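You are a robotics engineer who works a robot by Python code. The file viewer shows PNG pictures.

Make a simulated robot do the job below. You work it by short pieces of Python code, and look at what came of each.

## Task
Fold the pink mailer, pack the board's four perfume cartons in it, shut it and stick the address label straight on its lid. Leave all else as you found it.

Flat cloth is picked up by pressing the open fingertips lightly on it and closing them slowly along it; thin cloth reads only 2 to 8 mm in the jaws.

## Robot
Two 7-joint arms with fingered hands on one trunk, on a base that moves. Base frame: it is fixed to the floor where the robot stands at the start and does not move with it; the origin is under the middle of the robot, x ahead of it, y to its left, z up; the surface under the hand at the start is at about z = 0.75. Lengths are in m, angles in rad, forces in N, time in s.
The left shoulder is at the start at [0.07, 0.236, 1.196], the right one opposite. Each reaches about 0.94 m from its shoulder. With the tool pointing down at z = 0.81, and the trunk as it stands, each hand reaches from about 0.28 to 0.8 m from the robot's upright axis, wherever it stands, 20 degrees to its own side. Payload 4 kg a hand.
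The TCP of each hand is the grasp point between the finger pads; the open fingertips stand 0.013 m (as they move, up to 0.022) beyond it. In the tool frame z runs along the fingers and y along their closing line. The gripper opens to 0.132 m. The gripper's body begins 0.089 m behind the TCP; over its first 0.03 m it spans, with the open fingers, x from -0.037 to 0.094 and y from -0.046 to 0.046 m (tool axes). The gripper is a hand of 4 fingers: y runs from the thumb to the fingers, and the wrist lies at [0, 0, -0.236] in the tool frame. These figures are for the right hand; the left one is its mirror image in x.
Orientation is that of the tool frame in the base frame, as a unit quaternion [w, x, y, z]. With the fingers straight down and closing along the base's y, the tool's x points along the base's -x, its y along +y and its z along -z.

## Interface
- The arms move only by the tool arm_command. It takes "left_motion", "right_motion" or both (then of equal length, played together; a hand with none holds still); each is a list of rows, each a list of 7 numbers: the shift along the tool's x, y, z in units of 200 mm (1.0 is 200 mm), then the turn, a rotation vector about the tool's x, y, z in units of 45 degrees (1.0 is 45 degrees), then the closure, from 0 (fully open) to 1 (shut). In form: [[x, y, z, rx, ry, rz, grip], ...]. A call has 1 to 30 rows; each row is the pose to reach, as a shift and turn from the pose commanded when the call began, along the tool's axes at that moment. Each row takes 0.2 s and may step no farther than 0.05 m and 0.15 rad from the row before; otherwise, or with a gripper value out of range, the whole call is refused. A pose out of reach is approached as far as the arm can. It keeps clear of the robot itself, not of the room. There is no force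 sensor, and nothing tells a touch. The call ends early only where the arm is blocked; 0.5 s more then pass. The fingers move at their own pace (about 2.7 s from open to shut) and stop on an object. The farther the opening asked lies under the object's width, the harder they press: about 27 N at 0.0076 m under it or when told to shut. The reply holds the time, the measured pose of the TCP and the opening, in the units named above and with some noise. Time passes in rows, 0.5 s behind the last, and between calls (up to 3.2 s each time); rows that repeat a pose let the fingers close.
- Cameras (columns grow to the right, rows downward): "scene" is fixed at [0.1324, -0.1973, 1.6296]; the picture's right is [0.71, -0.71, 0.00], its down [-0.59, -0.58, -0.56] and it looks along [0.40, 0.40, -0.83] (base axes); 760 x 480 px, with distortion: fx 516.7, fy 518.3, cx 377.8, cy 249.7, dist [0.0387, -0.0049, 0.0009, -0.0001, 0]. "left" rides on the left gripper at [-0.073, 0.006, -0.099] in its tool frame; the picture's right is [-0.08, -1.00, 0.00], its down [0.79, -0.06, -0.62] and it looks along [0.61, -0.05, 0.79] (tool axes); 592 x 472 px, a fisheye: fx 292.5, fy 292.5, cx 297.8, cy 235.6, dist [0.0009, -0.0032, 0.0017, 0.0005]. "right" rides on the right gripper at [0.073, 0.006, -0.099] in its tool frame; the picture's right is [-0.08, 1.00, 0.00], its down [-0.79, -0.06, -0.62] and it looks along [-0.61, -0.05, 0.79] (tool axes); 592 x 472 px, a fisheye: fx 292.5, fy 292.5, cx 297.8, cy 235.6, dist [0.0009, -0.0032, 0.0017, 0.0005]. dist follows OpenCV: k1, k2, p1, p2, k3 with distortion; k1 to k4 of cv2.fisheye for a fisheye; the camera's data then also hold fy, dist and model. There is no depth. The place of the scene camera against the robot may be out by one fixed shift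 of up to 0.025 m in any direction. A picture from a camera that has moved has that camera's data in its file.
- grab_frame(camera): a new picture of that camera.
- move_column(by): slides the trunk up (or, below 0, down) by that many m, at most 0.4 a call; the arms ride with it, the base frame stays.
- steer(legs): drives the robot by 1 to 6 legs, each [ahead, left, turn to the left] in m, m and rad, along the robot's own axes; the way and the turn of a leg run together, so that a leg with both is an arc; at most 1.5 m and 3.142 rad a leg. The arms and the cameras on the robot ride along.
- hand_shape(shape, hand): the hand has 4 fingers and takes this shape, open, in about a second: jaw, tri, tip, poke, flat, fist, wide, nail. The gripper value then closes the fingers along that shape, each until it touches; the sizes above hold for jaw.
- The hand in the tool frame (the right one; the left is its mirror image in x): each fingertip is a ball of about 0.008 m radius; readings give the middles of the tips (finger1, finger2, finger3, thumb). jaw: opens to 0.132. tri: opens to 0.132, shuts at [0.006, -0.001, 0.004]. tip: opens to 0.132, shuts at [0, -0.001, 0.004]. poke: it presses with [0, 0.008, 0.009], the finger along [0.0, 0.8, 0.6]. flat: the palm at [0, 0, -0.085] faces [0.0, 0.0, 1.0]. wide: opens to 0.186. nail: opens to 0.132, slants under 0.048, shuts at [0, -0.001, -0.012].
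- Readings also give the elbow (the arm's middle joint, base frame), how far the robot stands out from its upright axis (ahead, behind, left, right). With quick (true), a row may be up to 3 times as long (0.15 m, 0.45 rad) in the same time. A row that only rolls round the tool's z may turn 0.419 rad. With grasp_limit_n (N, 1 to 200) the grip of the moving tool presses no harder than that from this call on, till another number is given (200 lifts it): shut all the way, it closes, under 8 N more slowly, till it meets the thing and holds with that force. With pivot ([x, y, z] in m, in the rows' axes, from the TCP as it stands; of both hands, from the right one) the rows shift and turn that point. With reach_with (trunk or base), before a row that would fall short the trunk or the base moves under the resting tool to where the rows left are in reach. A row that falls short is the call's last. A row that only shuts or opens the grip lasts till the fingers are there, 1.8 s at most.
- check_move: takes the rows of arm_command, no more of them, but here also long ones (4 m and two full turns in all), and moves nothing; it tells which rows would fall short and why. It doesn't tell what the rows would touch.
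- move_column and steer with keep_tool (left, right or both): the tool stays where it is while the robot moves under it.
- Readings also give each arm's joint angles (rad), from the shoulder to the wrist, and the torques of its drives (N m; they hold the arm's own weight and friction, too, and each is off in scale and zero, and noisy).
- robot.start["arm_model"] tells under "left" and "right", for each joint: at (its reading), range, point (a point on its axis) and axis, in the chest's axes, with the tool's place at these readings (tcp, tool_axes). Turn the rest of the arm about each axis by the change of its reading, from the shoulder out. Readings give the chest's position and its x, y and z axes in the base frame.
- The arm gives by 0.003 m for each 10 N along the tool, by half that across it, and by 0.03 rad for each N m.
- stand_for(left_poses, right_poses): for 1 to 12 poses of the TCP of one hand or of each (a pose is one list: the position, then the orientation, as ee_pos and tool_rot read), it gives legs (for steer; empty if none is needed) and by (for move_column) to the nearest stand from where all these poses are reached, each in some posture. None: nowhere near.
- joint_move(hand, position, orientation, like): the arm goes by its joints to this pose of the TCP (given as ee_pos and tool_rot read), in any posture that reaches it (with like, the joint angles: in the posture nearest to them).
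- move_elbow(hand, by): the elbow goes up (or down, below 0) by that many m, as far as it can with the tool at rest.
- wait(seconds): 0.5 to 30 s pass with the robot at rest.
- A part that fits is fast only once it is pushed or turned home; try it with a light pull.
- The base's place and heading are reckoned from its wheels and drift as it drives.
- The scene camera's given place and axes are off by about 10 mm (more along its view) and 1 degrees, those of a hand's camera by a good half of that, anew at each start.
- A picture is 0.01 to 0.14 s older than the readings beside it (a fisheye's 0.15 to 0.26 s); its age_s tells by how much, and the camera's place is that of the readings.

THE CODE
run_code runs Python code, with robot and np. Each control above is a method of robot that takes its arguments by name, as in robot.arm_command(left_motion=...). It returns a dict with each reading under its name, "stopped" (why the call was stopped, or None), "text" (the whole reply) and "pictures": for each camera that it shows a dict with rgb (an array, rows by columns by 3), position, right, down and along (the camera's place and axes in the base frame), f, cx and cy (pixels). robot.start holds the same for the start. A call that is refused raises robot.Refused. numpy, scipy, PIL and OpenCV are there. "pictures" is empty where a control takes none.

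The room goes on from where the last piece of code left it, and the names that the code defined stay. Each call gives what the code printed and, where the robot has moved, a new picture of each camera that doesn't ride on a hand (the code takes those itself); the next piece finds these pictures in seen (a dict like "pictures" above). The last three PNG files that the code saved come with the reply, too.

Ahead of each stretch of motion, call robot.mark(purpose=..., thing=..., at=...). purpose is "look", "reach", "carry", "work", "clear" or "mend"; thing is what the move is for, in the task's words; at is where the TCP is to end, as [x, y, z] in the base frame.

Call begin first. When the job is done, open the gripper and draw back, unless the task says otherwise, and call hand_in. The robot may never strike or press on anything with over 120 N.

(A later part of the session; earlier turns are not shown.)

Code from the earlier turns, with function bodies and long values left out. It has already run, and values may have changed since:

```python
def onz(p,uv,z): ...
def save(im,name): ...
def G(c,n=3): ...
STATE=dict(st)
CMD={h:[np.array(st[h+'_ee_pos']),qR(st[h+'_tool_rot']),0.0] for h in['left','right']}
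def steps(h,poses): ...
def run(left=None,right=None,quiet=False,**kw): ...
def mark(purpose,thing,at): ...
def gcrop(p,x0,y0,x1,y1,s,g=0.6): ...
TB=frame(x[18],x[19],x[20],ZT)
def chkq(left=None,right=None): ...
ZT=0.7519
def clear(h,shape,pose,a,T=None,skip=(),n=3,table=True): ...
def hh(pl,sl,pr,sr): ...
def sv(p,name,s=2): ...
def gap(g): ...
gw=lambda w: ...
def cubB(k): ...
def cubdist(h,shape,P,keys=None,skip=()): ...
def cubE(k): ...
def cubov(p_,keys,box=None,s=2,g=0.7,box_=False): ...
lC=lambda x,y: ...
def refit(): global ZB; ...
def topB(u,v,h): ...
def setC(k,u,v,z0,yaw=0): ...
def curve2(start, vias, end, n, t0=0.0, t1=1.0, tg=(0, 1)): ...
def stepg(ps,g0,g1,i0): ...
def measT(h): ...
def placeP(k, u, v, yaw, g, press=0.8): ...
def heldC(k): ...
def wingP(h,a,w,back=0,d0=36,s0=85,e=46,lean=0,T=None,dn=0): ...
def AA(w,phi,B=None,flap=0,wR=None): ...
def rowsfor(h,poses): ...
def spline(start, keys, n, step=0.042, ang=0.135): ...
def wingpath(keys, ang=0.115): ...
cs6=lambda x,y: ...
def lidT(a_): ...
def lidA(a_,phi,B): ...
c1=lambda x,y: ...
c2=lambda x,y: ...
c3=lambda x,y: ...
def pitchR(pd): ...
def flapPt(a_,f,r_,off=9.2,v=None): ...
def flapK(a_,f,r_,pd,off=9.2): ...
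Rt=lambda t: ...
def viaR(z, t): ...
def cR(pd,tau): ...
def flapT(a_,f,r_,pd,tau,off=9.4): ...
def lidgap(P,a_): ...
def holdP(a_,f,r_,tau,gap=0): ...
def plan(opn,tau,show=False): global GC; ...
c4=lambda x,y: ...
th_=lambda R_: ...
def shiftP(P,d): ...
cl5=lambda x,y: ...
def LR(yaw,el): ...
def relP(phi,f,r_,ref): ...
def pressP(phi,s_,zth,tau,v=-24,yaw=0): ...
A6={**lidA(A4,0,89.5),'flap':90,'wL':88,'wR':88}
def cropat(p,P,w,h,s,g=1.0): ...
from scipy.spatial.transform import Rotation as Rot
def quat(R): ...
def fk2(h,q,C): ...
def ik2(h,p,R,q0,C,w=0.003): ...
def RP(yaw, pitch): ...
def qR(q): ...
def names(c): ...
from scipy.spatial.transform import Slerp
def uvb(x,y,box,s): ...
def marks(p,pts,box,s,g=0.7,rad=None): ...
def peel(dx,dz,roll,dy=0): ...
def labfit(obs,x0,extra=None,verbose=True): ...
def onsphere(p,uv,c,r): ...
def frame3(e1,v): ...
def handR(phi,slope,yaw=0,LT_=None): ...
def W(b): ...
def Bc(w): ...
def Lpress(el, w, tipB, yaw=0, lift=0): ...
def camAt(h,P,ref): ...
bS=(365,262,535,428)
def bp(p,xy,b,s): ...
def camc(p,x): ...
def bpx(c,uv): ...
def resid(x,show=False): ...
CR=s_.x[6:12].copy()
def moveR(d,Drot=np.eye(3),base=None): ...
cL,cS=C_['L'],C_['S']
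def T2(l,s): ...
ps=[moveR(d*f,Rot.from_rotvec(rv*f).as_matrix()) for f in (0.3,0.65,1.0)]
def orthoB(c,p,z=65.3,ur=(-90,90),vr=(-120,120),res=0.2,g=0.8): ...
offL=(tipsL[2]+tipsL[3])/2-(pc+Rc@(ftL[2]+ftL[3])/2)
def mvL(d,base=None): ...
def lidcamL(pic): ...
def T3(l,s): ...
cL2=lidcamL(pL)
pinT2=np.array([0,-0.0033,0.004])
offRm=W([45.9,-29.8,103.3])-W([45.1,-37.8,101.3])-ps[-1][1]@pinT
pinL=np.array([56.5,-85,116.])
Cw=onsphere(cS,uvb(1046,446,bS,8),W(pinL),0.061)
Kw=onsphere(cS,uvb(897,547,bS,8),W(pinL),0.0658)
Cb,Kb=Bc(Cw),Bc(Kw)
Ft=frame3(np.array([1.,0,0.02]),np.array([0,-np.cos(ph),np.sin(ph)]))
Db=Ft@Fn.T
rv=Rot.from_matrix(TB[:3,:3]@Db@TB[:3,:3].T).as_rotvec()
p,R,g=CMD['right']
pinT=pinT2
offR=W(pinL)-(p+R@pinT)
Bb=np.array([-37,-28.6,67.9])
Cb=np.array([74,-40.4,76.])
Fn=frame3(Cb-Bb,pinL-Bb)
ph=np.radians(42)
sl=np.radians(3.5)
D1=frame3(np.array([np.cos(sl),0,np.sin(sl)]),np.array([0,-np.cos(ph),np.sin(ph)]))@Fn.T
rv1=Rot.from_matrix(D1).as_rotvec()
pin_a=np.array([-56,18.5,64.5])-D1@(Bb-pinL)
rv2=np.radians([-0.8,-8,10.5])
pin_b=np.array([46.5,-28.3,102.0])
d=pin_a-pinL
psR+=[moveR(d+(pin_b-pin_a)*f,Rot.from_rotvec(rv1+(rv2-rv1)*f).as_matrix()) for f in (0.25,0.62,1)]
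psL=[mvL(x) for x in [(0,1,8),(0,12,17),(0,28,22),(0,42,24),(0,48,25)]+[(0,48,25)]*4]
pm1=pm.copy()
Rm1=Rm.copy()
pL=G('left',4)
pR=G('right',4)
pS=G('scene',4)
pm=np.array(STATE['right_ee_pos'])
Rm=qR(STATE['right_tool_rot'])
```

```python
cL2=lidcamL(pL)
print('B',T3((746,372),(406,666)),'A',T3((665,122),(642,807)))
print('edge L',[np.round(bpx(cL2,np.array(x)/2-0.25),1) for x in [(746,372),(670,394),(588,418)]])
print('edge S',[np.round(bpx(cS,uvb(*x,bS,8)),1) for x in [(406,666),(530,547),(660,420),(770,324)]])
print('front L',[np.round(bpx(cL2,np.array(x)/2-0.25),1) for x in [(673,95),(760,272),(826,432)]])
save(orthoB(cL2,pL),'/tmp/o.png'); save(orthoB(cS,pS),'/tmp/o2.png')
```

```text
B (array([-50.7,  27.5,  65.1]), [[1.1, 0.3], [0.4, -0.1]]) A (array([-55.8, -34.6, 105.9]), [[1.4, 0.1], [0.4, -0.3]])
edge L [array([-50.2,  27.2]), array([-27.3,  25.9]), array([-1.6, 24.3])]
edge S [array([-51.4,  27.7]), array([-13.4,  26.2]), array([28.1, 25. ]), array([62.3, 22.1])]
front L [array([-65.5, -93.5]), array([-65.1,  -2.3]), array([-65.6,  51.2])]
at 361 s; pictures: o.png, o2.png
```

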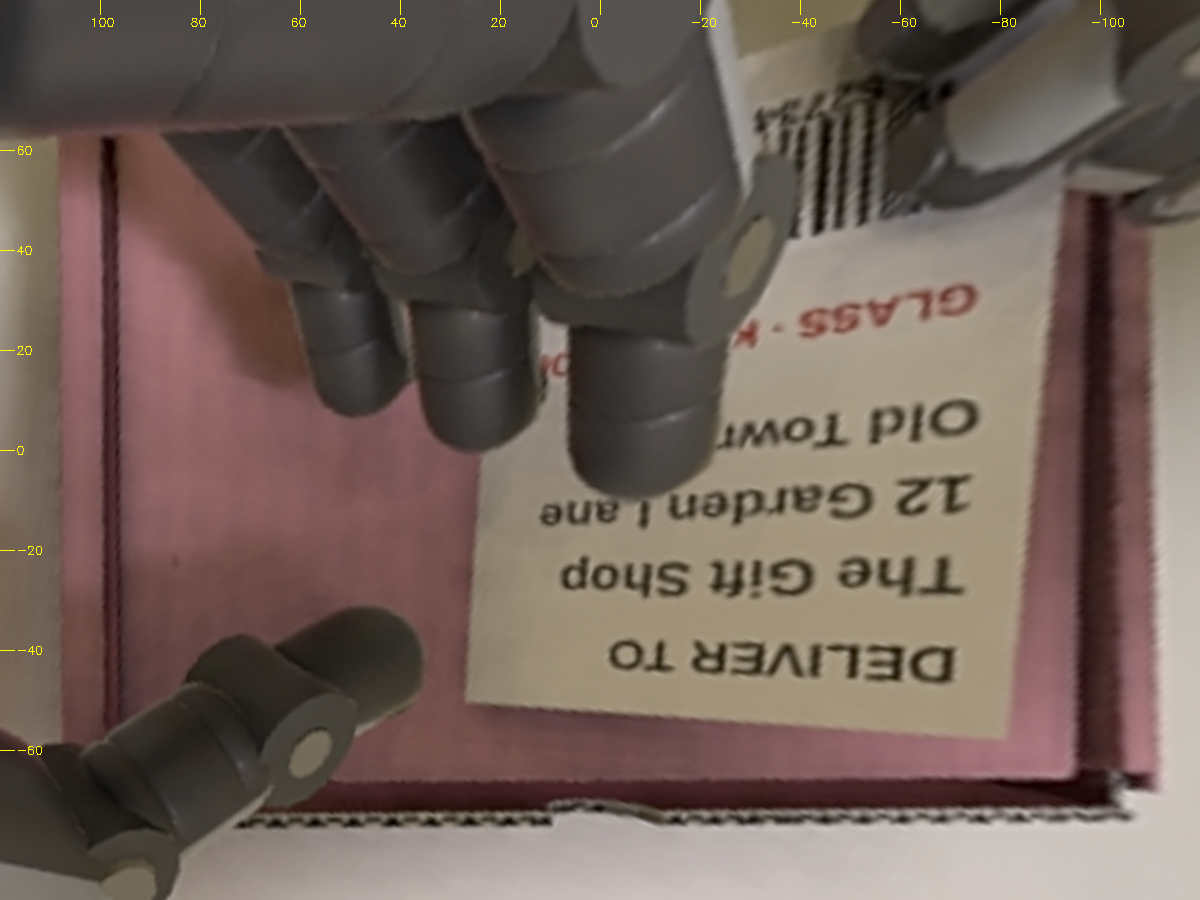

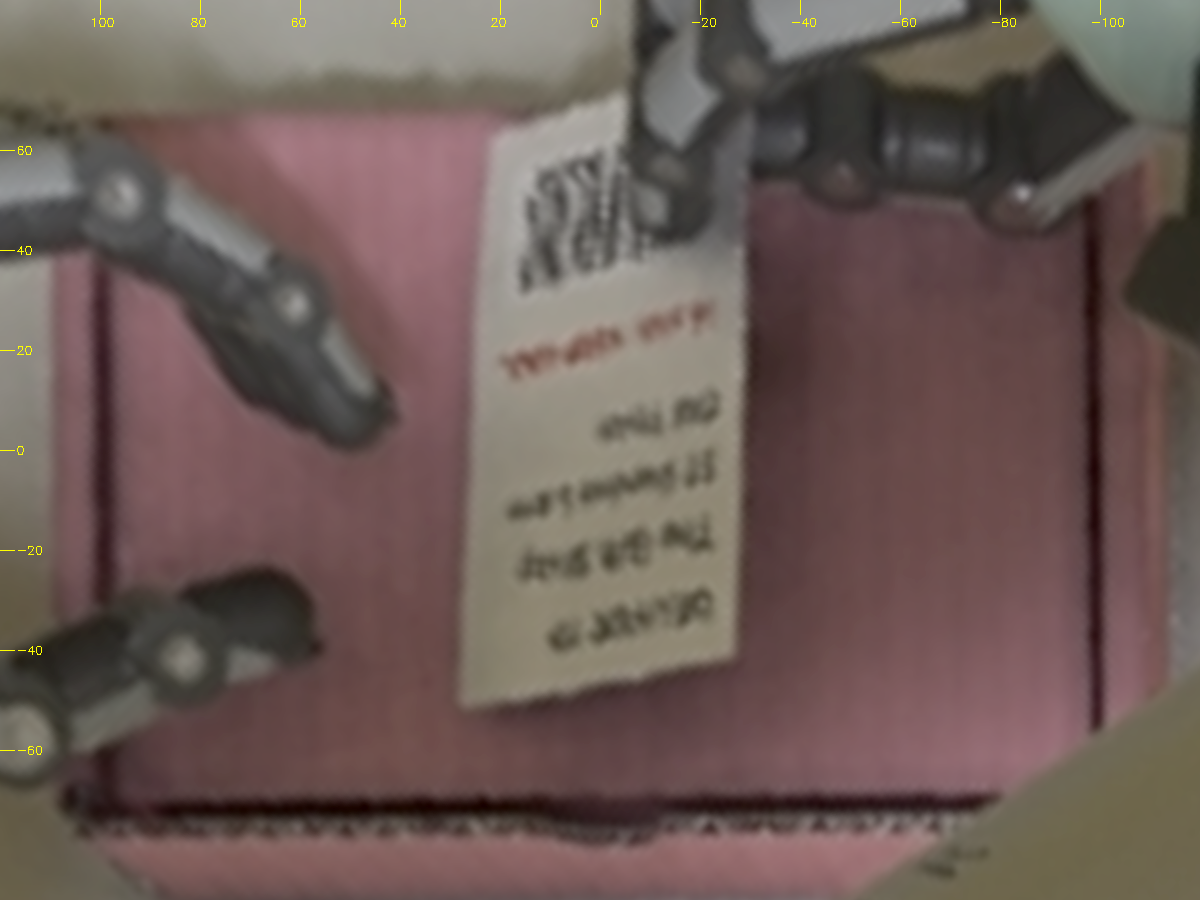

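```python
p,R,g=CMD['right']; pinL=np.array([48.3,-27.9,102.3]); offR=W(pinL)-(p+R@pinT); print(offR*1000)
def attT(w): return np.array([0,-(w/2+9.8)+6.8,4.0])/1000
def RatB(b,Rw,w,g=None): return (W(b)-offR-Rw@attT(w),Rw,gw(w) if g is None else g)
R1=Rot.from_rotvec([0,0,np.radians(3.2)]).as_matrix()@R; R2=RP(-5,44); sl_=Slerp([0,1],Rot.from_matrix([R1,R2]))
a1=pinL+[-2.3,-3.5,0]
psR=[moveR((a1-pinL)*f,Rot.from_rotvec([0,0,np.radians(3.2*f)]).as_matrix()) for f in (0.5,1)]
wo=16
psR+=[RatB(a1,R1,5,gw(wo)),RatB(a1,R1,12,gw(wo))]
ph0=np.arcsin(37/60); ph1=np.arcsin(16/60)
for f in (0.15,0.38,0.62,0.85,1.0):
    ph=ph0+(ph1-ph0)*f
    psR.append(RatB(a1+[0,-60*(np.cos(ph)-np.cos(ph0))+1.2*f,60*(np.sin(ph)-np.sin(ph0))],sl_(min(1,f*1.1)).as_matrix(),wo))
pl=CMD['left']
for P in psR: print(np.round(Bc(P[0]+offR),1),clear('right','wide',(P[0]+offR,P[1],P[2]),A6,n=1))
print(chkq(right=psR),steps('right',psR),hh([(pl[0]+offL,pl[1],pl[2])],'wide',[(a+offR,b,c) for a,b,c in psR],'wide'))
```

```text
[-2.4641 -0.5218  4.116 ]
[ 47.9 -31.5 107.1] [('lid', (15.6, 'thP'))]
[ 46.8 -33.2 107.1] [('lid', (15.6, 'thP'))]
[ 47.  -32.1 109. ] [('lid', (15.3, 'thP'))]
[ 47.3 -30.3 112. ] [('lid', (18.4, 'thP'))]
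[ 47.1 -30.8 110.8] [('lid', (19.7, 'thP'))]
[ 46.7 -32.7 106.1] [('lid', (15.8, 'thtip'))]
[ 46.2 -34.3 100.8] [('lid', (11.0, 'thtip'))]
[ 45.7 -35.3  95.5] [('lid', (6.2, 'thtip'))]
[ 45.6 -36.   92. ] [('lid', (2.9, 'thtip'))]
every row is in reach (np.float64(0.005528585234093684), np.float64(0.07574990831890374)) (52.6, 4, 'f1tip', 'f1tip')
at 361 s; pictures: scene
```

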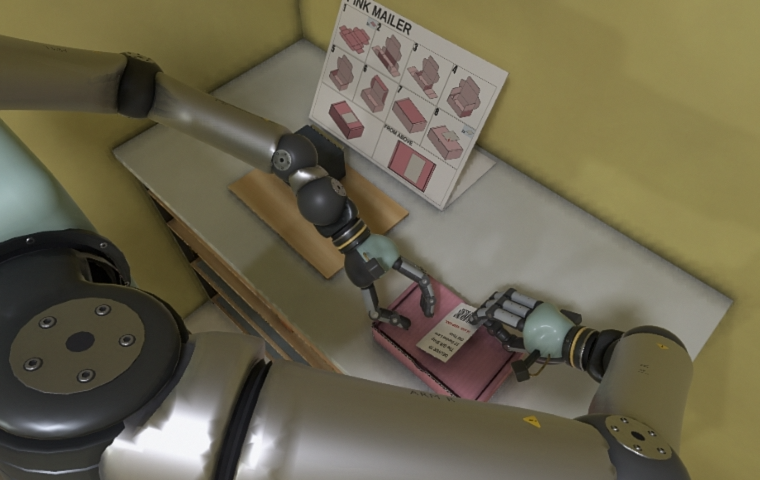

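```python
mark('work','address label',psR[-1][0])
pm1=pm.copy();Rm1=Rm.copy()
r=run(right=psR)
pL=G('left',4); pR=G('right',4); pS=G('scene',4)
pm=np.array(STATE['right_ee_pos']); Rm=qR(STATE['right_tool_rot'])
th=np.array(STATE['right_fingertips'][3])
print('att',pinL+Bc(pm+Rm@(th+[0,0.0068,0.001]))-Bc(pm1+Rm1@pinT),STATE['right_fingertips'])
cL2=lidcamL(pL)
save(gcrop(pS,*bS,8,0.8),'/tmp/s.png'); sv(pL,'/tmp/l.png'); sv(pR,'/tmp/r.png')
```

```text
["right joints allow a turn about the tool's z of: [2.967, -3.665]"]
t 363.0
right B [ 46.  -41.8  89.6] dev [-2.1 -6.3  1.7] rot dev [ 0.2 -0.2 -0.4] w 0.0168 g 0.924
   tips [[22.2, -29.7, 97.1], [44.7, -27.6, 97.1], [67.9, -25.2, 97.1], [46.9, -52.6, 73.8]]
   q [1.414, 1.004, -2.089, 1.332, -0.609, 0.82, 0.426] tau [17.61, 1.12, 7.72, -0.95, 0.69, 0.51, 0.04]
att [ 46.0096 -43.6848  80.0211] [[0.0226, 0.0152, 0.0049], [0.0, 0.0153, 0.0051], [-0.0233, 0.0155, 0.0055], [0.0001, -0.0189, 0.0031]]
at 363 s; pictures: scene, s.png, l.png, r.png
```

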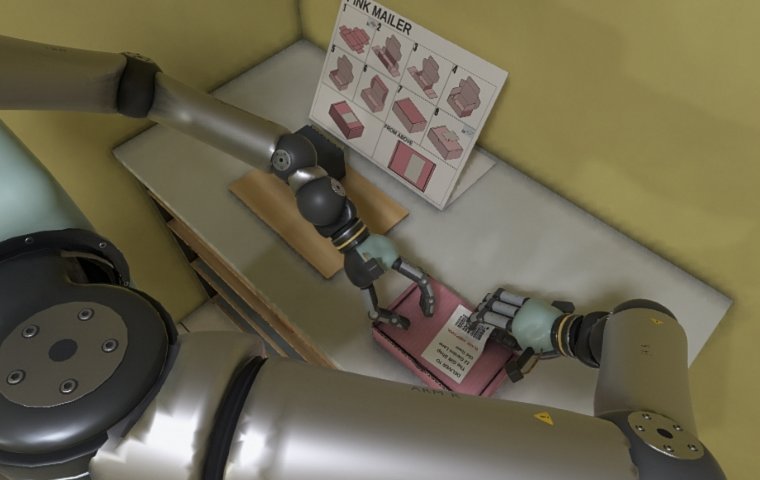

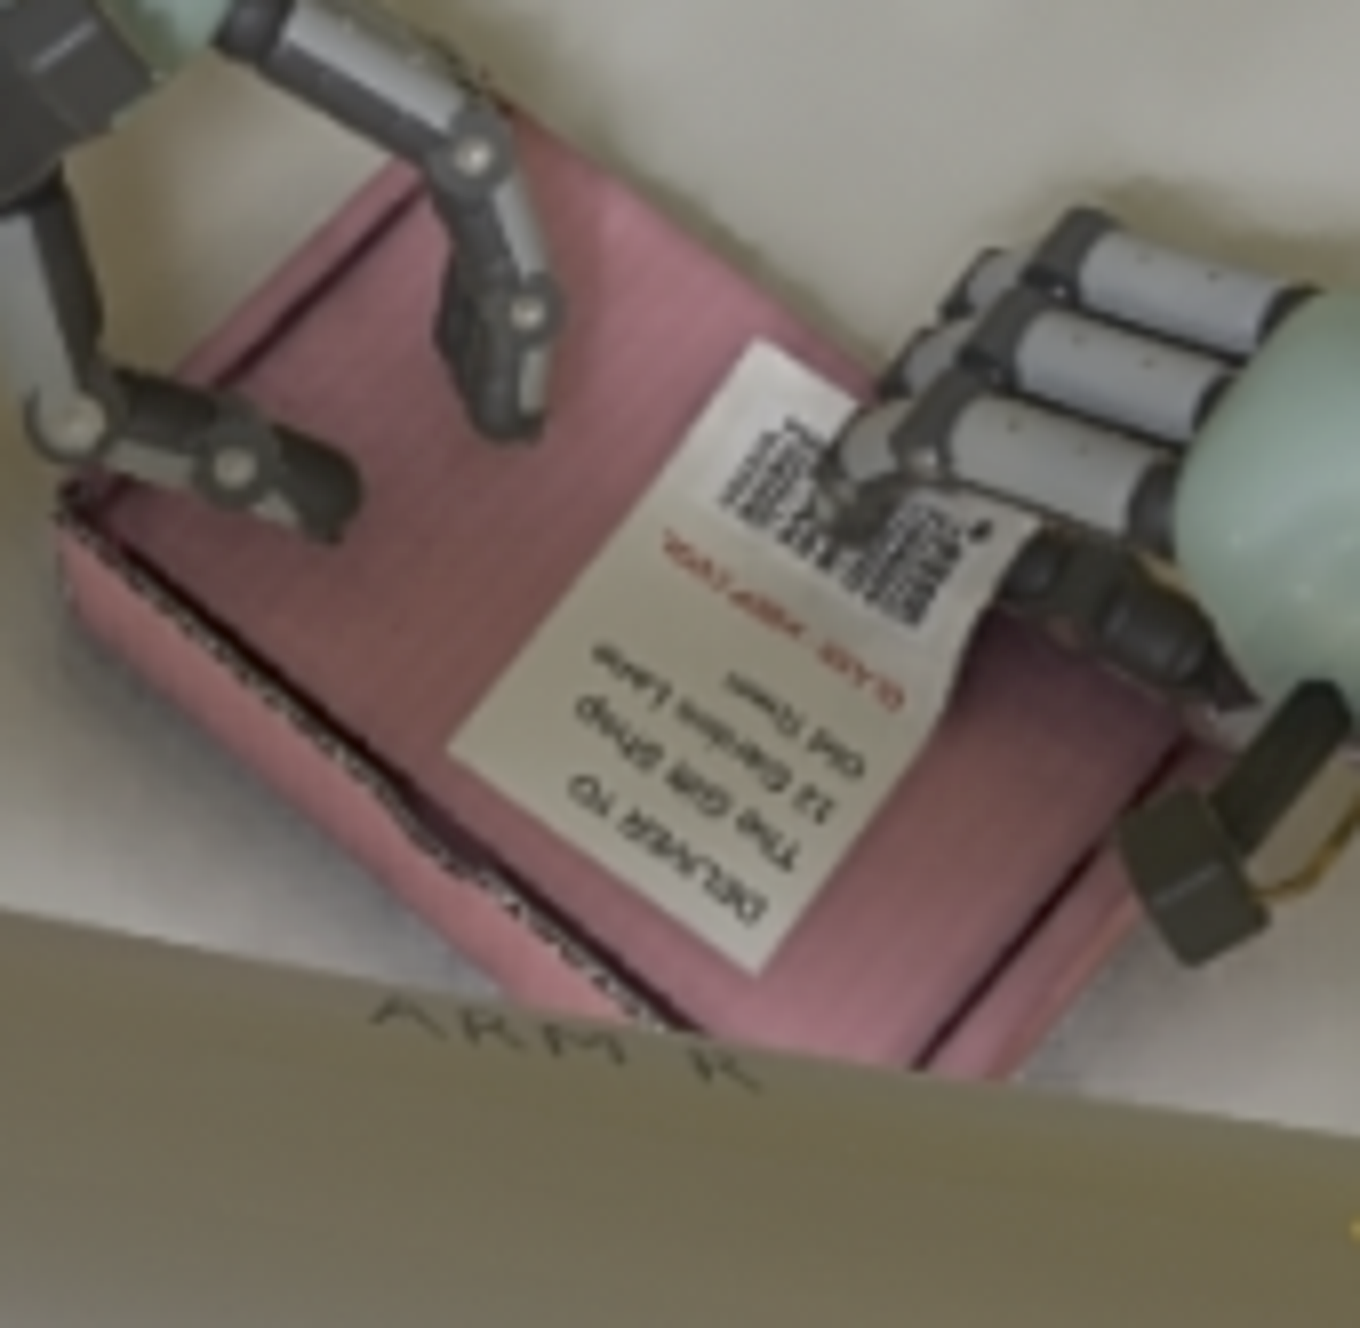

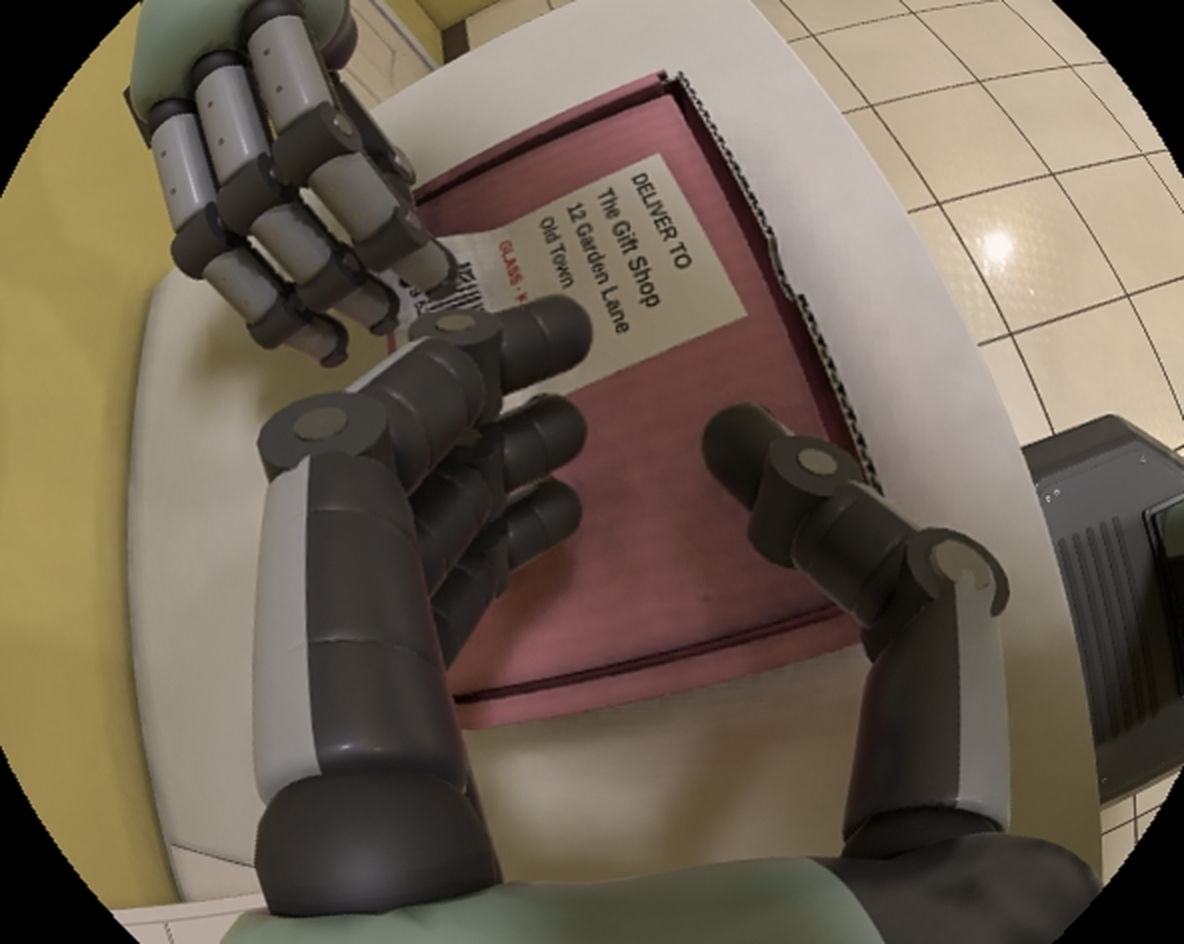

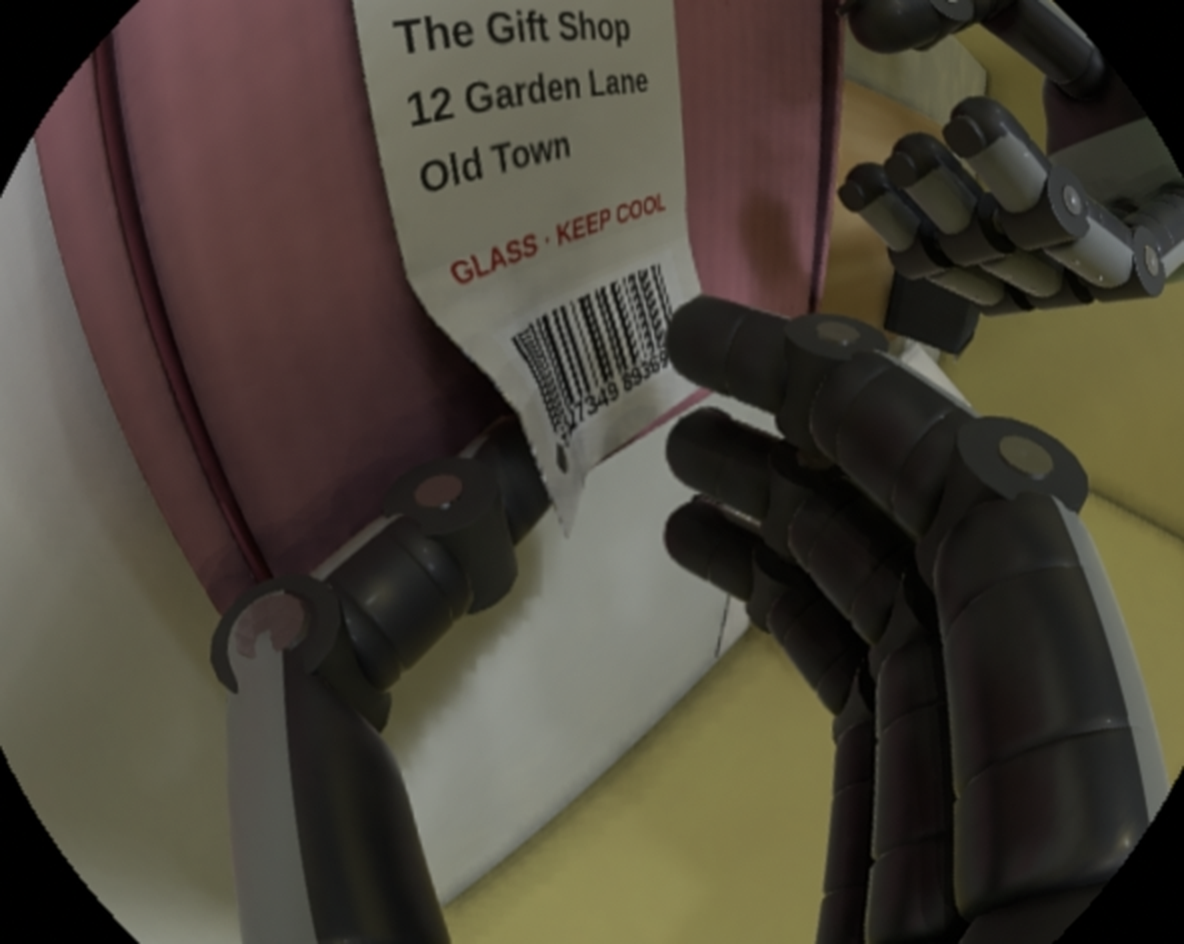

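```python
print('B',T3((747,317),(445,748)),'A',T3((660,153),(757,979)))
eL=np.array([bpx(cL2,np.array(x)/2-0.25) for x in [(747,317),(660,355),(566,395)]]); print(np.round(eL,1))
sL=np.array([bpx(cL2,np.array(x)/2-0.25) for x in [(747,317),(660,153)]]); print(np.round(sL,1))
eS=np.array([bpx(cS,uvb(*x,bS,8)) for x in [(445,748),(560,606),(665,476),(757,336)]]); print(np.round(eS,1))
save(orthoB(cL2,pL),'/tmp/o.png'); save(orthoB(cS,pS),'/tmp/o2.png'); save(orthoB(camc(pR,CR),pR),'/tmp/o3.png')
```

```text
B (array([-57.7,  10.6,  62.1]), [[1.1, 0.3], [0.4, -0.1]]) A (array([-52.4, -65.8,  63. ]), [[0.6, 0.1], [0.3, -0.1]])
[[-56.9  11.8]
 [-28.7  14. ]
 [  2.6  15.5]]
[[-56.9  11.8]
 [-51.9 -63.7]]
[[-59.4  10.2]
 [-19.4  13.1]
 [ 18.6  15.9]
 [ 58.1  22.4]]
at 363 s; pictures: o.png, o2.png, o3.png
```

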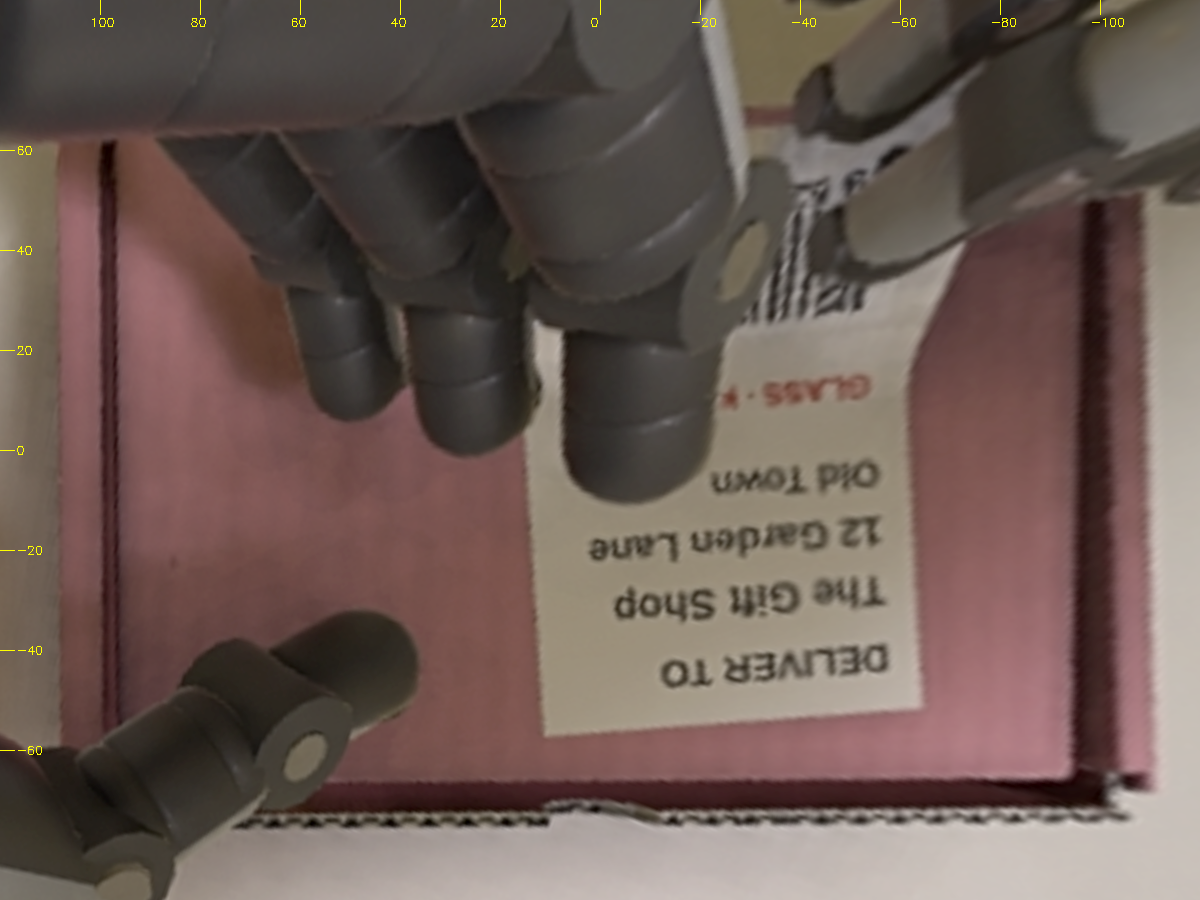

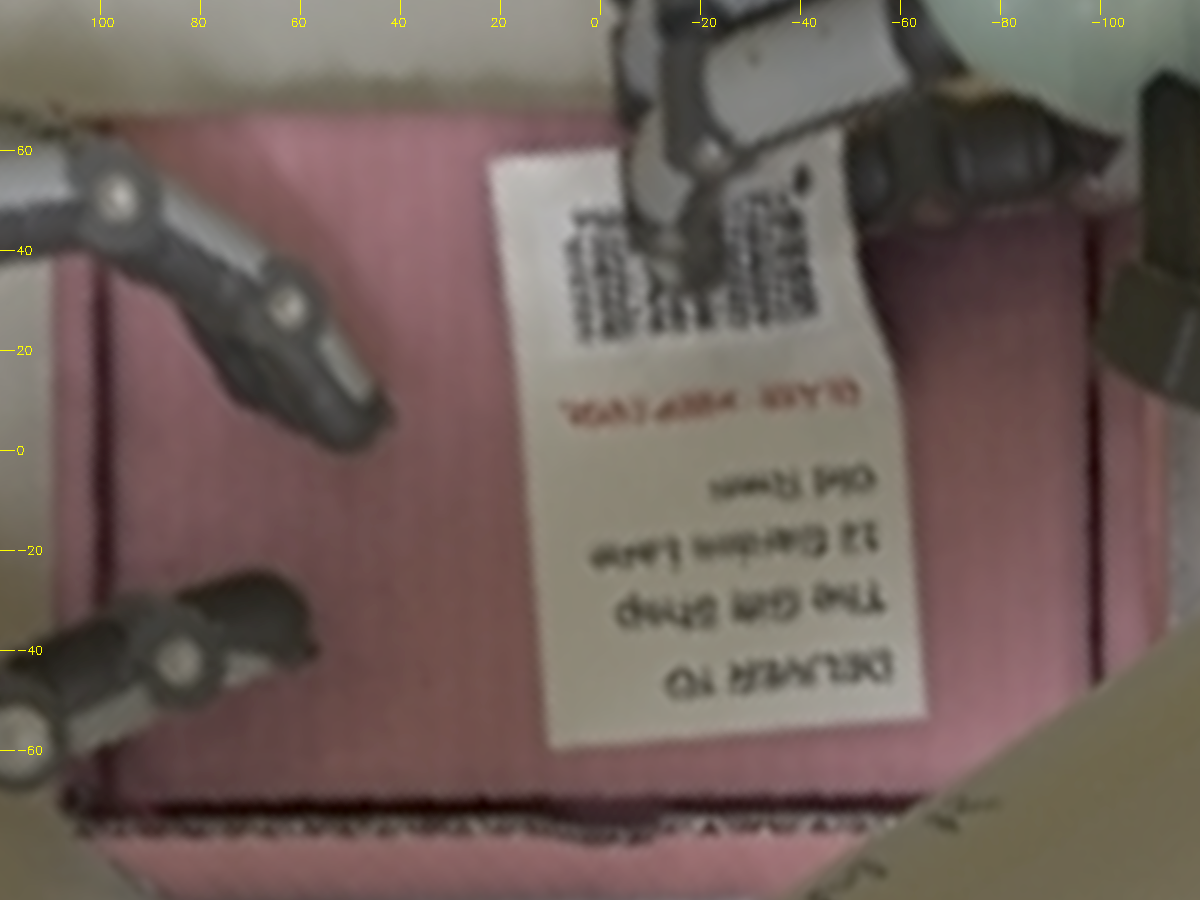

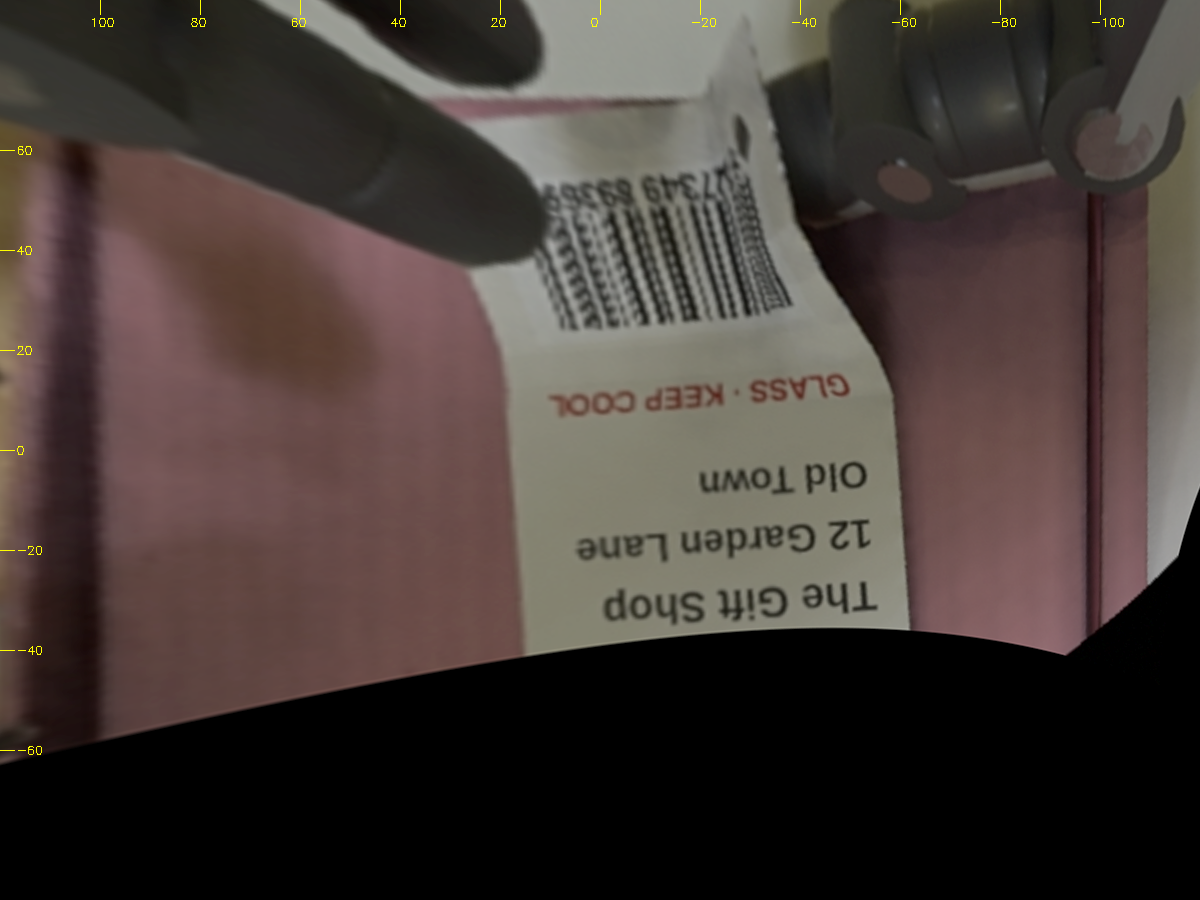

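```python
p,R,g=CMD['right']; pinT=attT(17); attB=np.array([46.0,-43.7,80.0]); offR=W(attB)-(p+R@pinT); print(offR*1000)
psR=[moveR(np.array([-1.0,-5.4,0.3])*f,Rot.from_rotvec([0,0,np.radians(-3.7*f)]).as_matrix()) for f in (0.5,1)]
psR=[(a,b,g) for a,b,c in psR]
mark('work','address label',psR[-1][0])
pm1=pm.copy();Rm1=Rm.copy()
r=run(right=psR)
pL=G('left',4); pR=G('right',4); pS=G('scene',4)
pm=np.array(STATE['right_ee_pos']); Rm=qR(STATE['right_tool_rot'])
print('att',attB+Bc(pm+Rm@pinT)-Bc(pm1+Rm1@pinT),STATE['right_fingertips'])
cL2=lidcamL(pL)
save(orthoB(cL2,pL),'/tmp/o.png'); save(orthoB(cS,pS),'/tmp/o2.png'); sv(pR,'/tmp/r.png')
```

```text
[-2.5071 -3.0819  3.1757]
["right joints allow a turn about the tool's z of: [2.793, -3.665]"]
t 363.8
right B [ 46.6 -44.7  89.3] dev [-0.8 -3.8  1.1] rot dev [ 0.   0.1 -0.3] w 0.016 g 0.924
   tips [[23.7, -31.2, 96.9], [46.3, -30.4, 96.8], [69.6, -29.5, 96.6], [47.2, -55.4, 72.6]]
   q [1.391, 1.049, -2.054, 1.372, -0.586, 0.775, 0.476] tau [17.74, 3.69, 7.81, -0.47, 0.58, 0.52, 0.05]
att [ 46.2368 -46.6457  79.7124] [[0.0226, 0.0152, 0.0049], [0.0, 0.0153, 0.0051], [-0.0233, 0.0155, 0.0055], [-0.0004, -0.0195, 0.0039]]
at 364 s; pictures: scene, o.png, o2.png, r.png
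```

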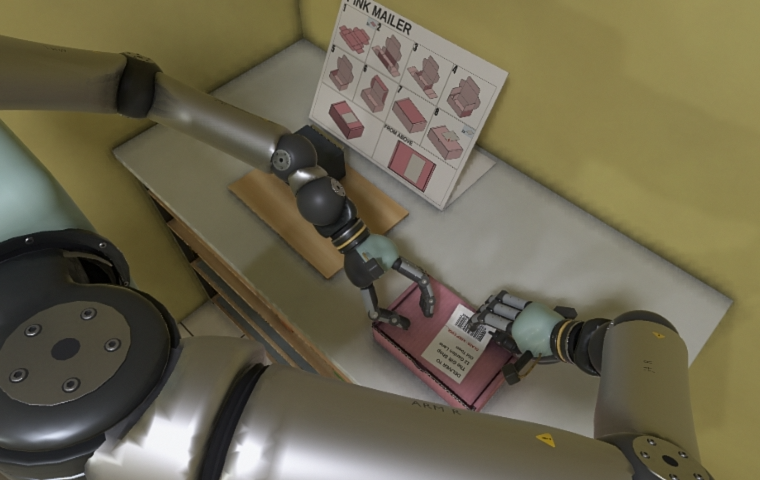

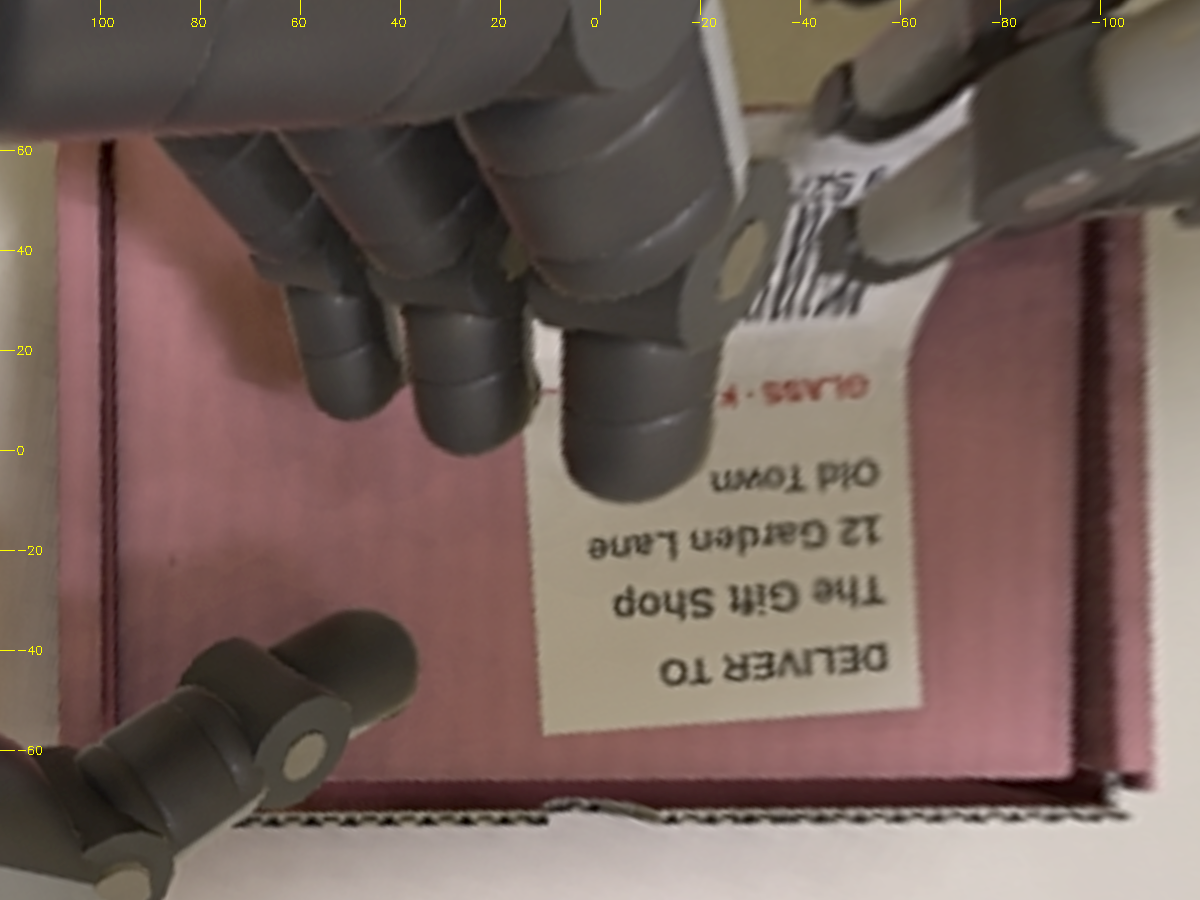

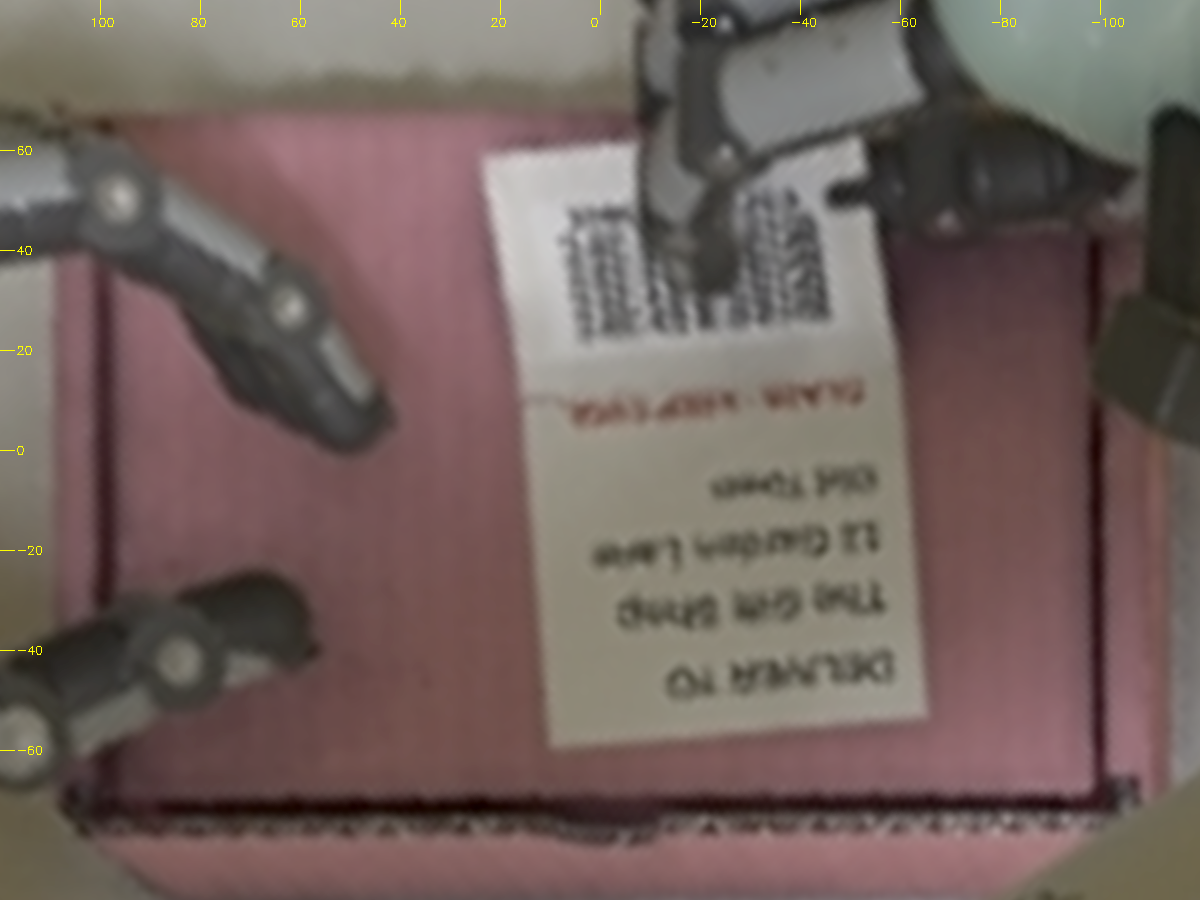

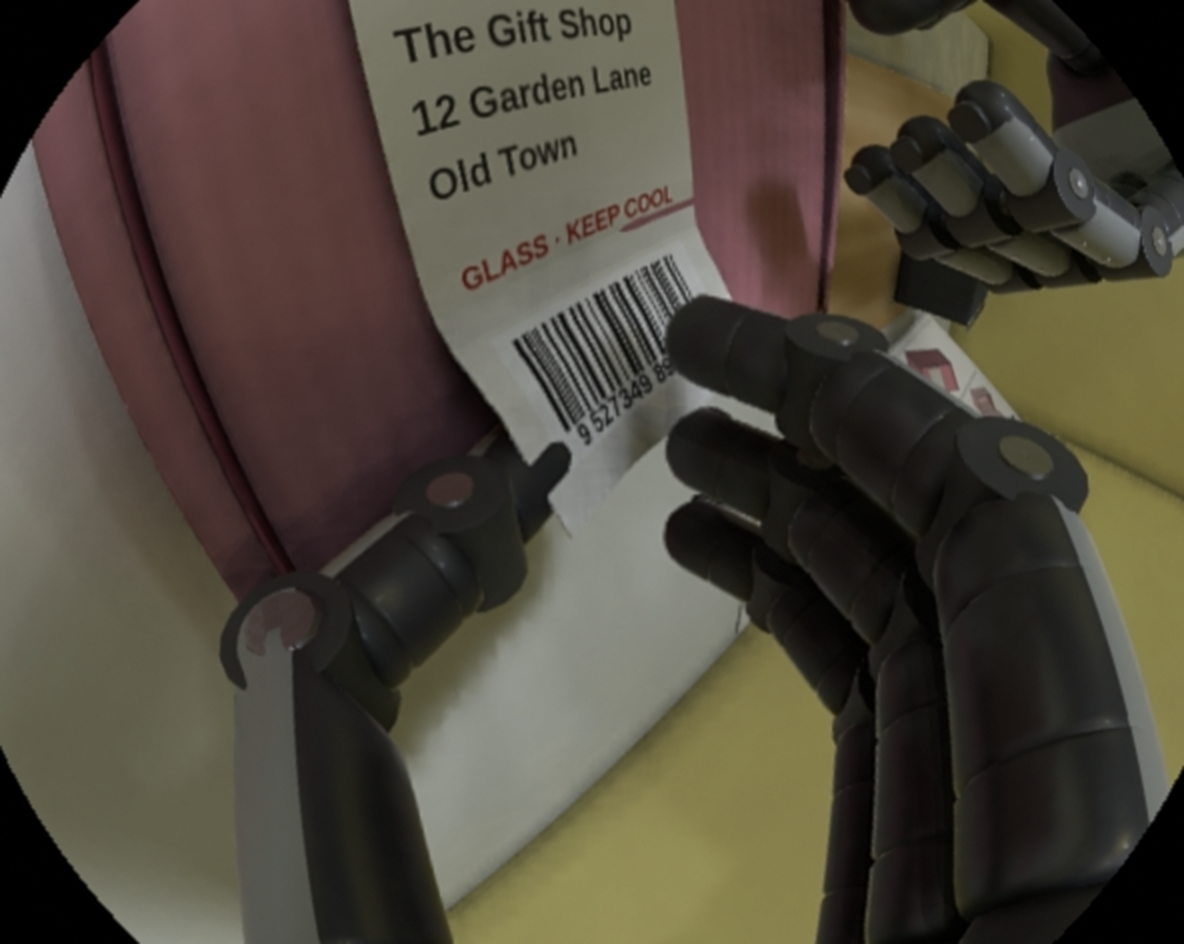

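```python
pc,Rc,gc=CMD['left']; print(Bc(pc))
def Lat(b): return (W(b),Rc,gc)
p,R,g=CMD['right']; attB=np.array([46.2,-46.6,79.7]); pinT=attT(17); offR=W(attB)-(p+R@pinT)
thT=np.array([-0.0004,-0.0190,0.0035]); thB=Bc(p+offR+R@thT); print('thumb centre',thB)
def RthB(b,Rw,g_=g): return (W(b)-offR-Rw@thT,Rw,g_)
psR=[RthB(thB+d,RP(-1.3,pt_)) for d,pt_ in [((0,-1,0),50),((0.5,-3,0),56),((1,-6,0),62),((2,-9,0),66)]]
for vv in (-3,-7):
    PL=Lat([-29.5,vv,79.2]); print(vv,hh([(PL[0]+offL,Rc,gc)],'wide',[(a+offR,b,c) for a,b,c in [(p,R,g)]+psR],'wide'))
for P in psR: print(clear('right','wide',(P[0]+offR,P[1],P[2]),A6,n=2))
print(chkq(right=psR))
```

```text
[-28.7984  51.567  105.6317]
thumb centre [ 46.7505 -52.1567  74.6523]
-3 (14.1, 2, 'f1M', 'f1M')
-7 (12.5, 2, 'f1M', 'f1M')
[('lid', (1.4, 'thtip')), ('B', (17.2, 'thtip'))]
[('lid', (1.3, 'thtip')), ('B', (16.6, 'thtip'))]
[('lid', (1.1, 'thtip')), ('B', (16.1, 'thtip'))]
[('lid', (0.9, 'thtip')), ('B', (14.6, 'f3tip'))]
every row is in reach
at 364 s; pictures: scene
```

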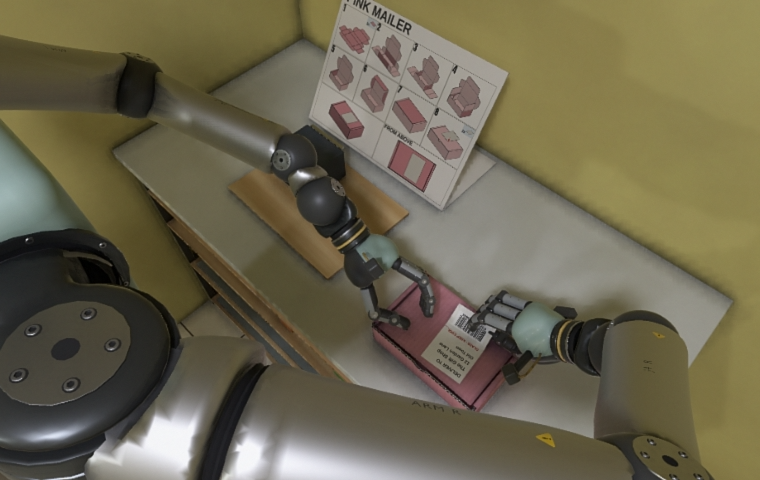

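```python
psL=[Lat(b) for b in [(-29,36,101),(-29.5,12,95),(-30,-2,89),(-30,-3,83.5),(-30,-3,79.2)]]
mark('work','address label',psL[-1][0])
r=run(left=psL)
pL=G('left',3); pR=G('right',3); pS=G('scene',3)
print(STATE['left_fingertips'])
save(gcrop(pS,*bS,8,0.8),'/tmp/s.png'); sv(pL,'/tmp/l.png'); sv(pR,'/tmp/r.png')
```

```text
["left joints allow a turn about the tool's z of: [5.76, -1.745]"]
t 365.0
left B [-28.5  -4.6  81.9] dev [ 1.5 -1.6  2.7] rot dev [-0.   0.1 -0.3] w 0.0259 g 0.869
   tips [[-21.7, -25.9, 103.0], [-11.2, -13.7, 87.1], [0.8, -1.1, 71.3], [-47.5, -2.4, 72.0]]
   q [0.846, 0.157, -1.503, 1.447, -0.489, -0.192, 1.876] tau [12.78, -3.79, 3.65, 2.66, 0.41, -0.39, 0.0]
[[-0.023, 0.0197, 0.0052], [-0.0004, 0.0195, 0.0053], [0.0231, 0.0206, 0.005], [-0.0009, -0.0213, 0.0031]]
at 365 s; pictures: scene, s.png, l.png, r.png
```

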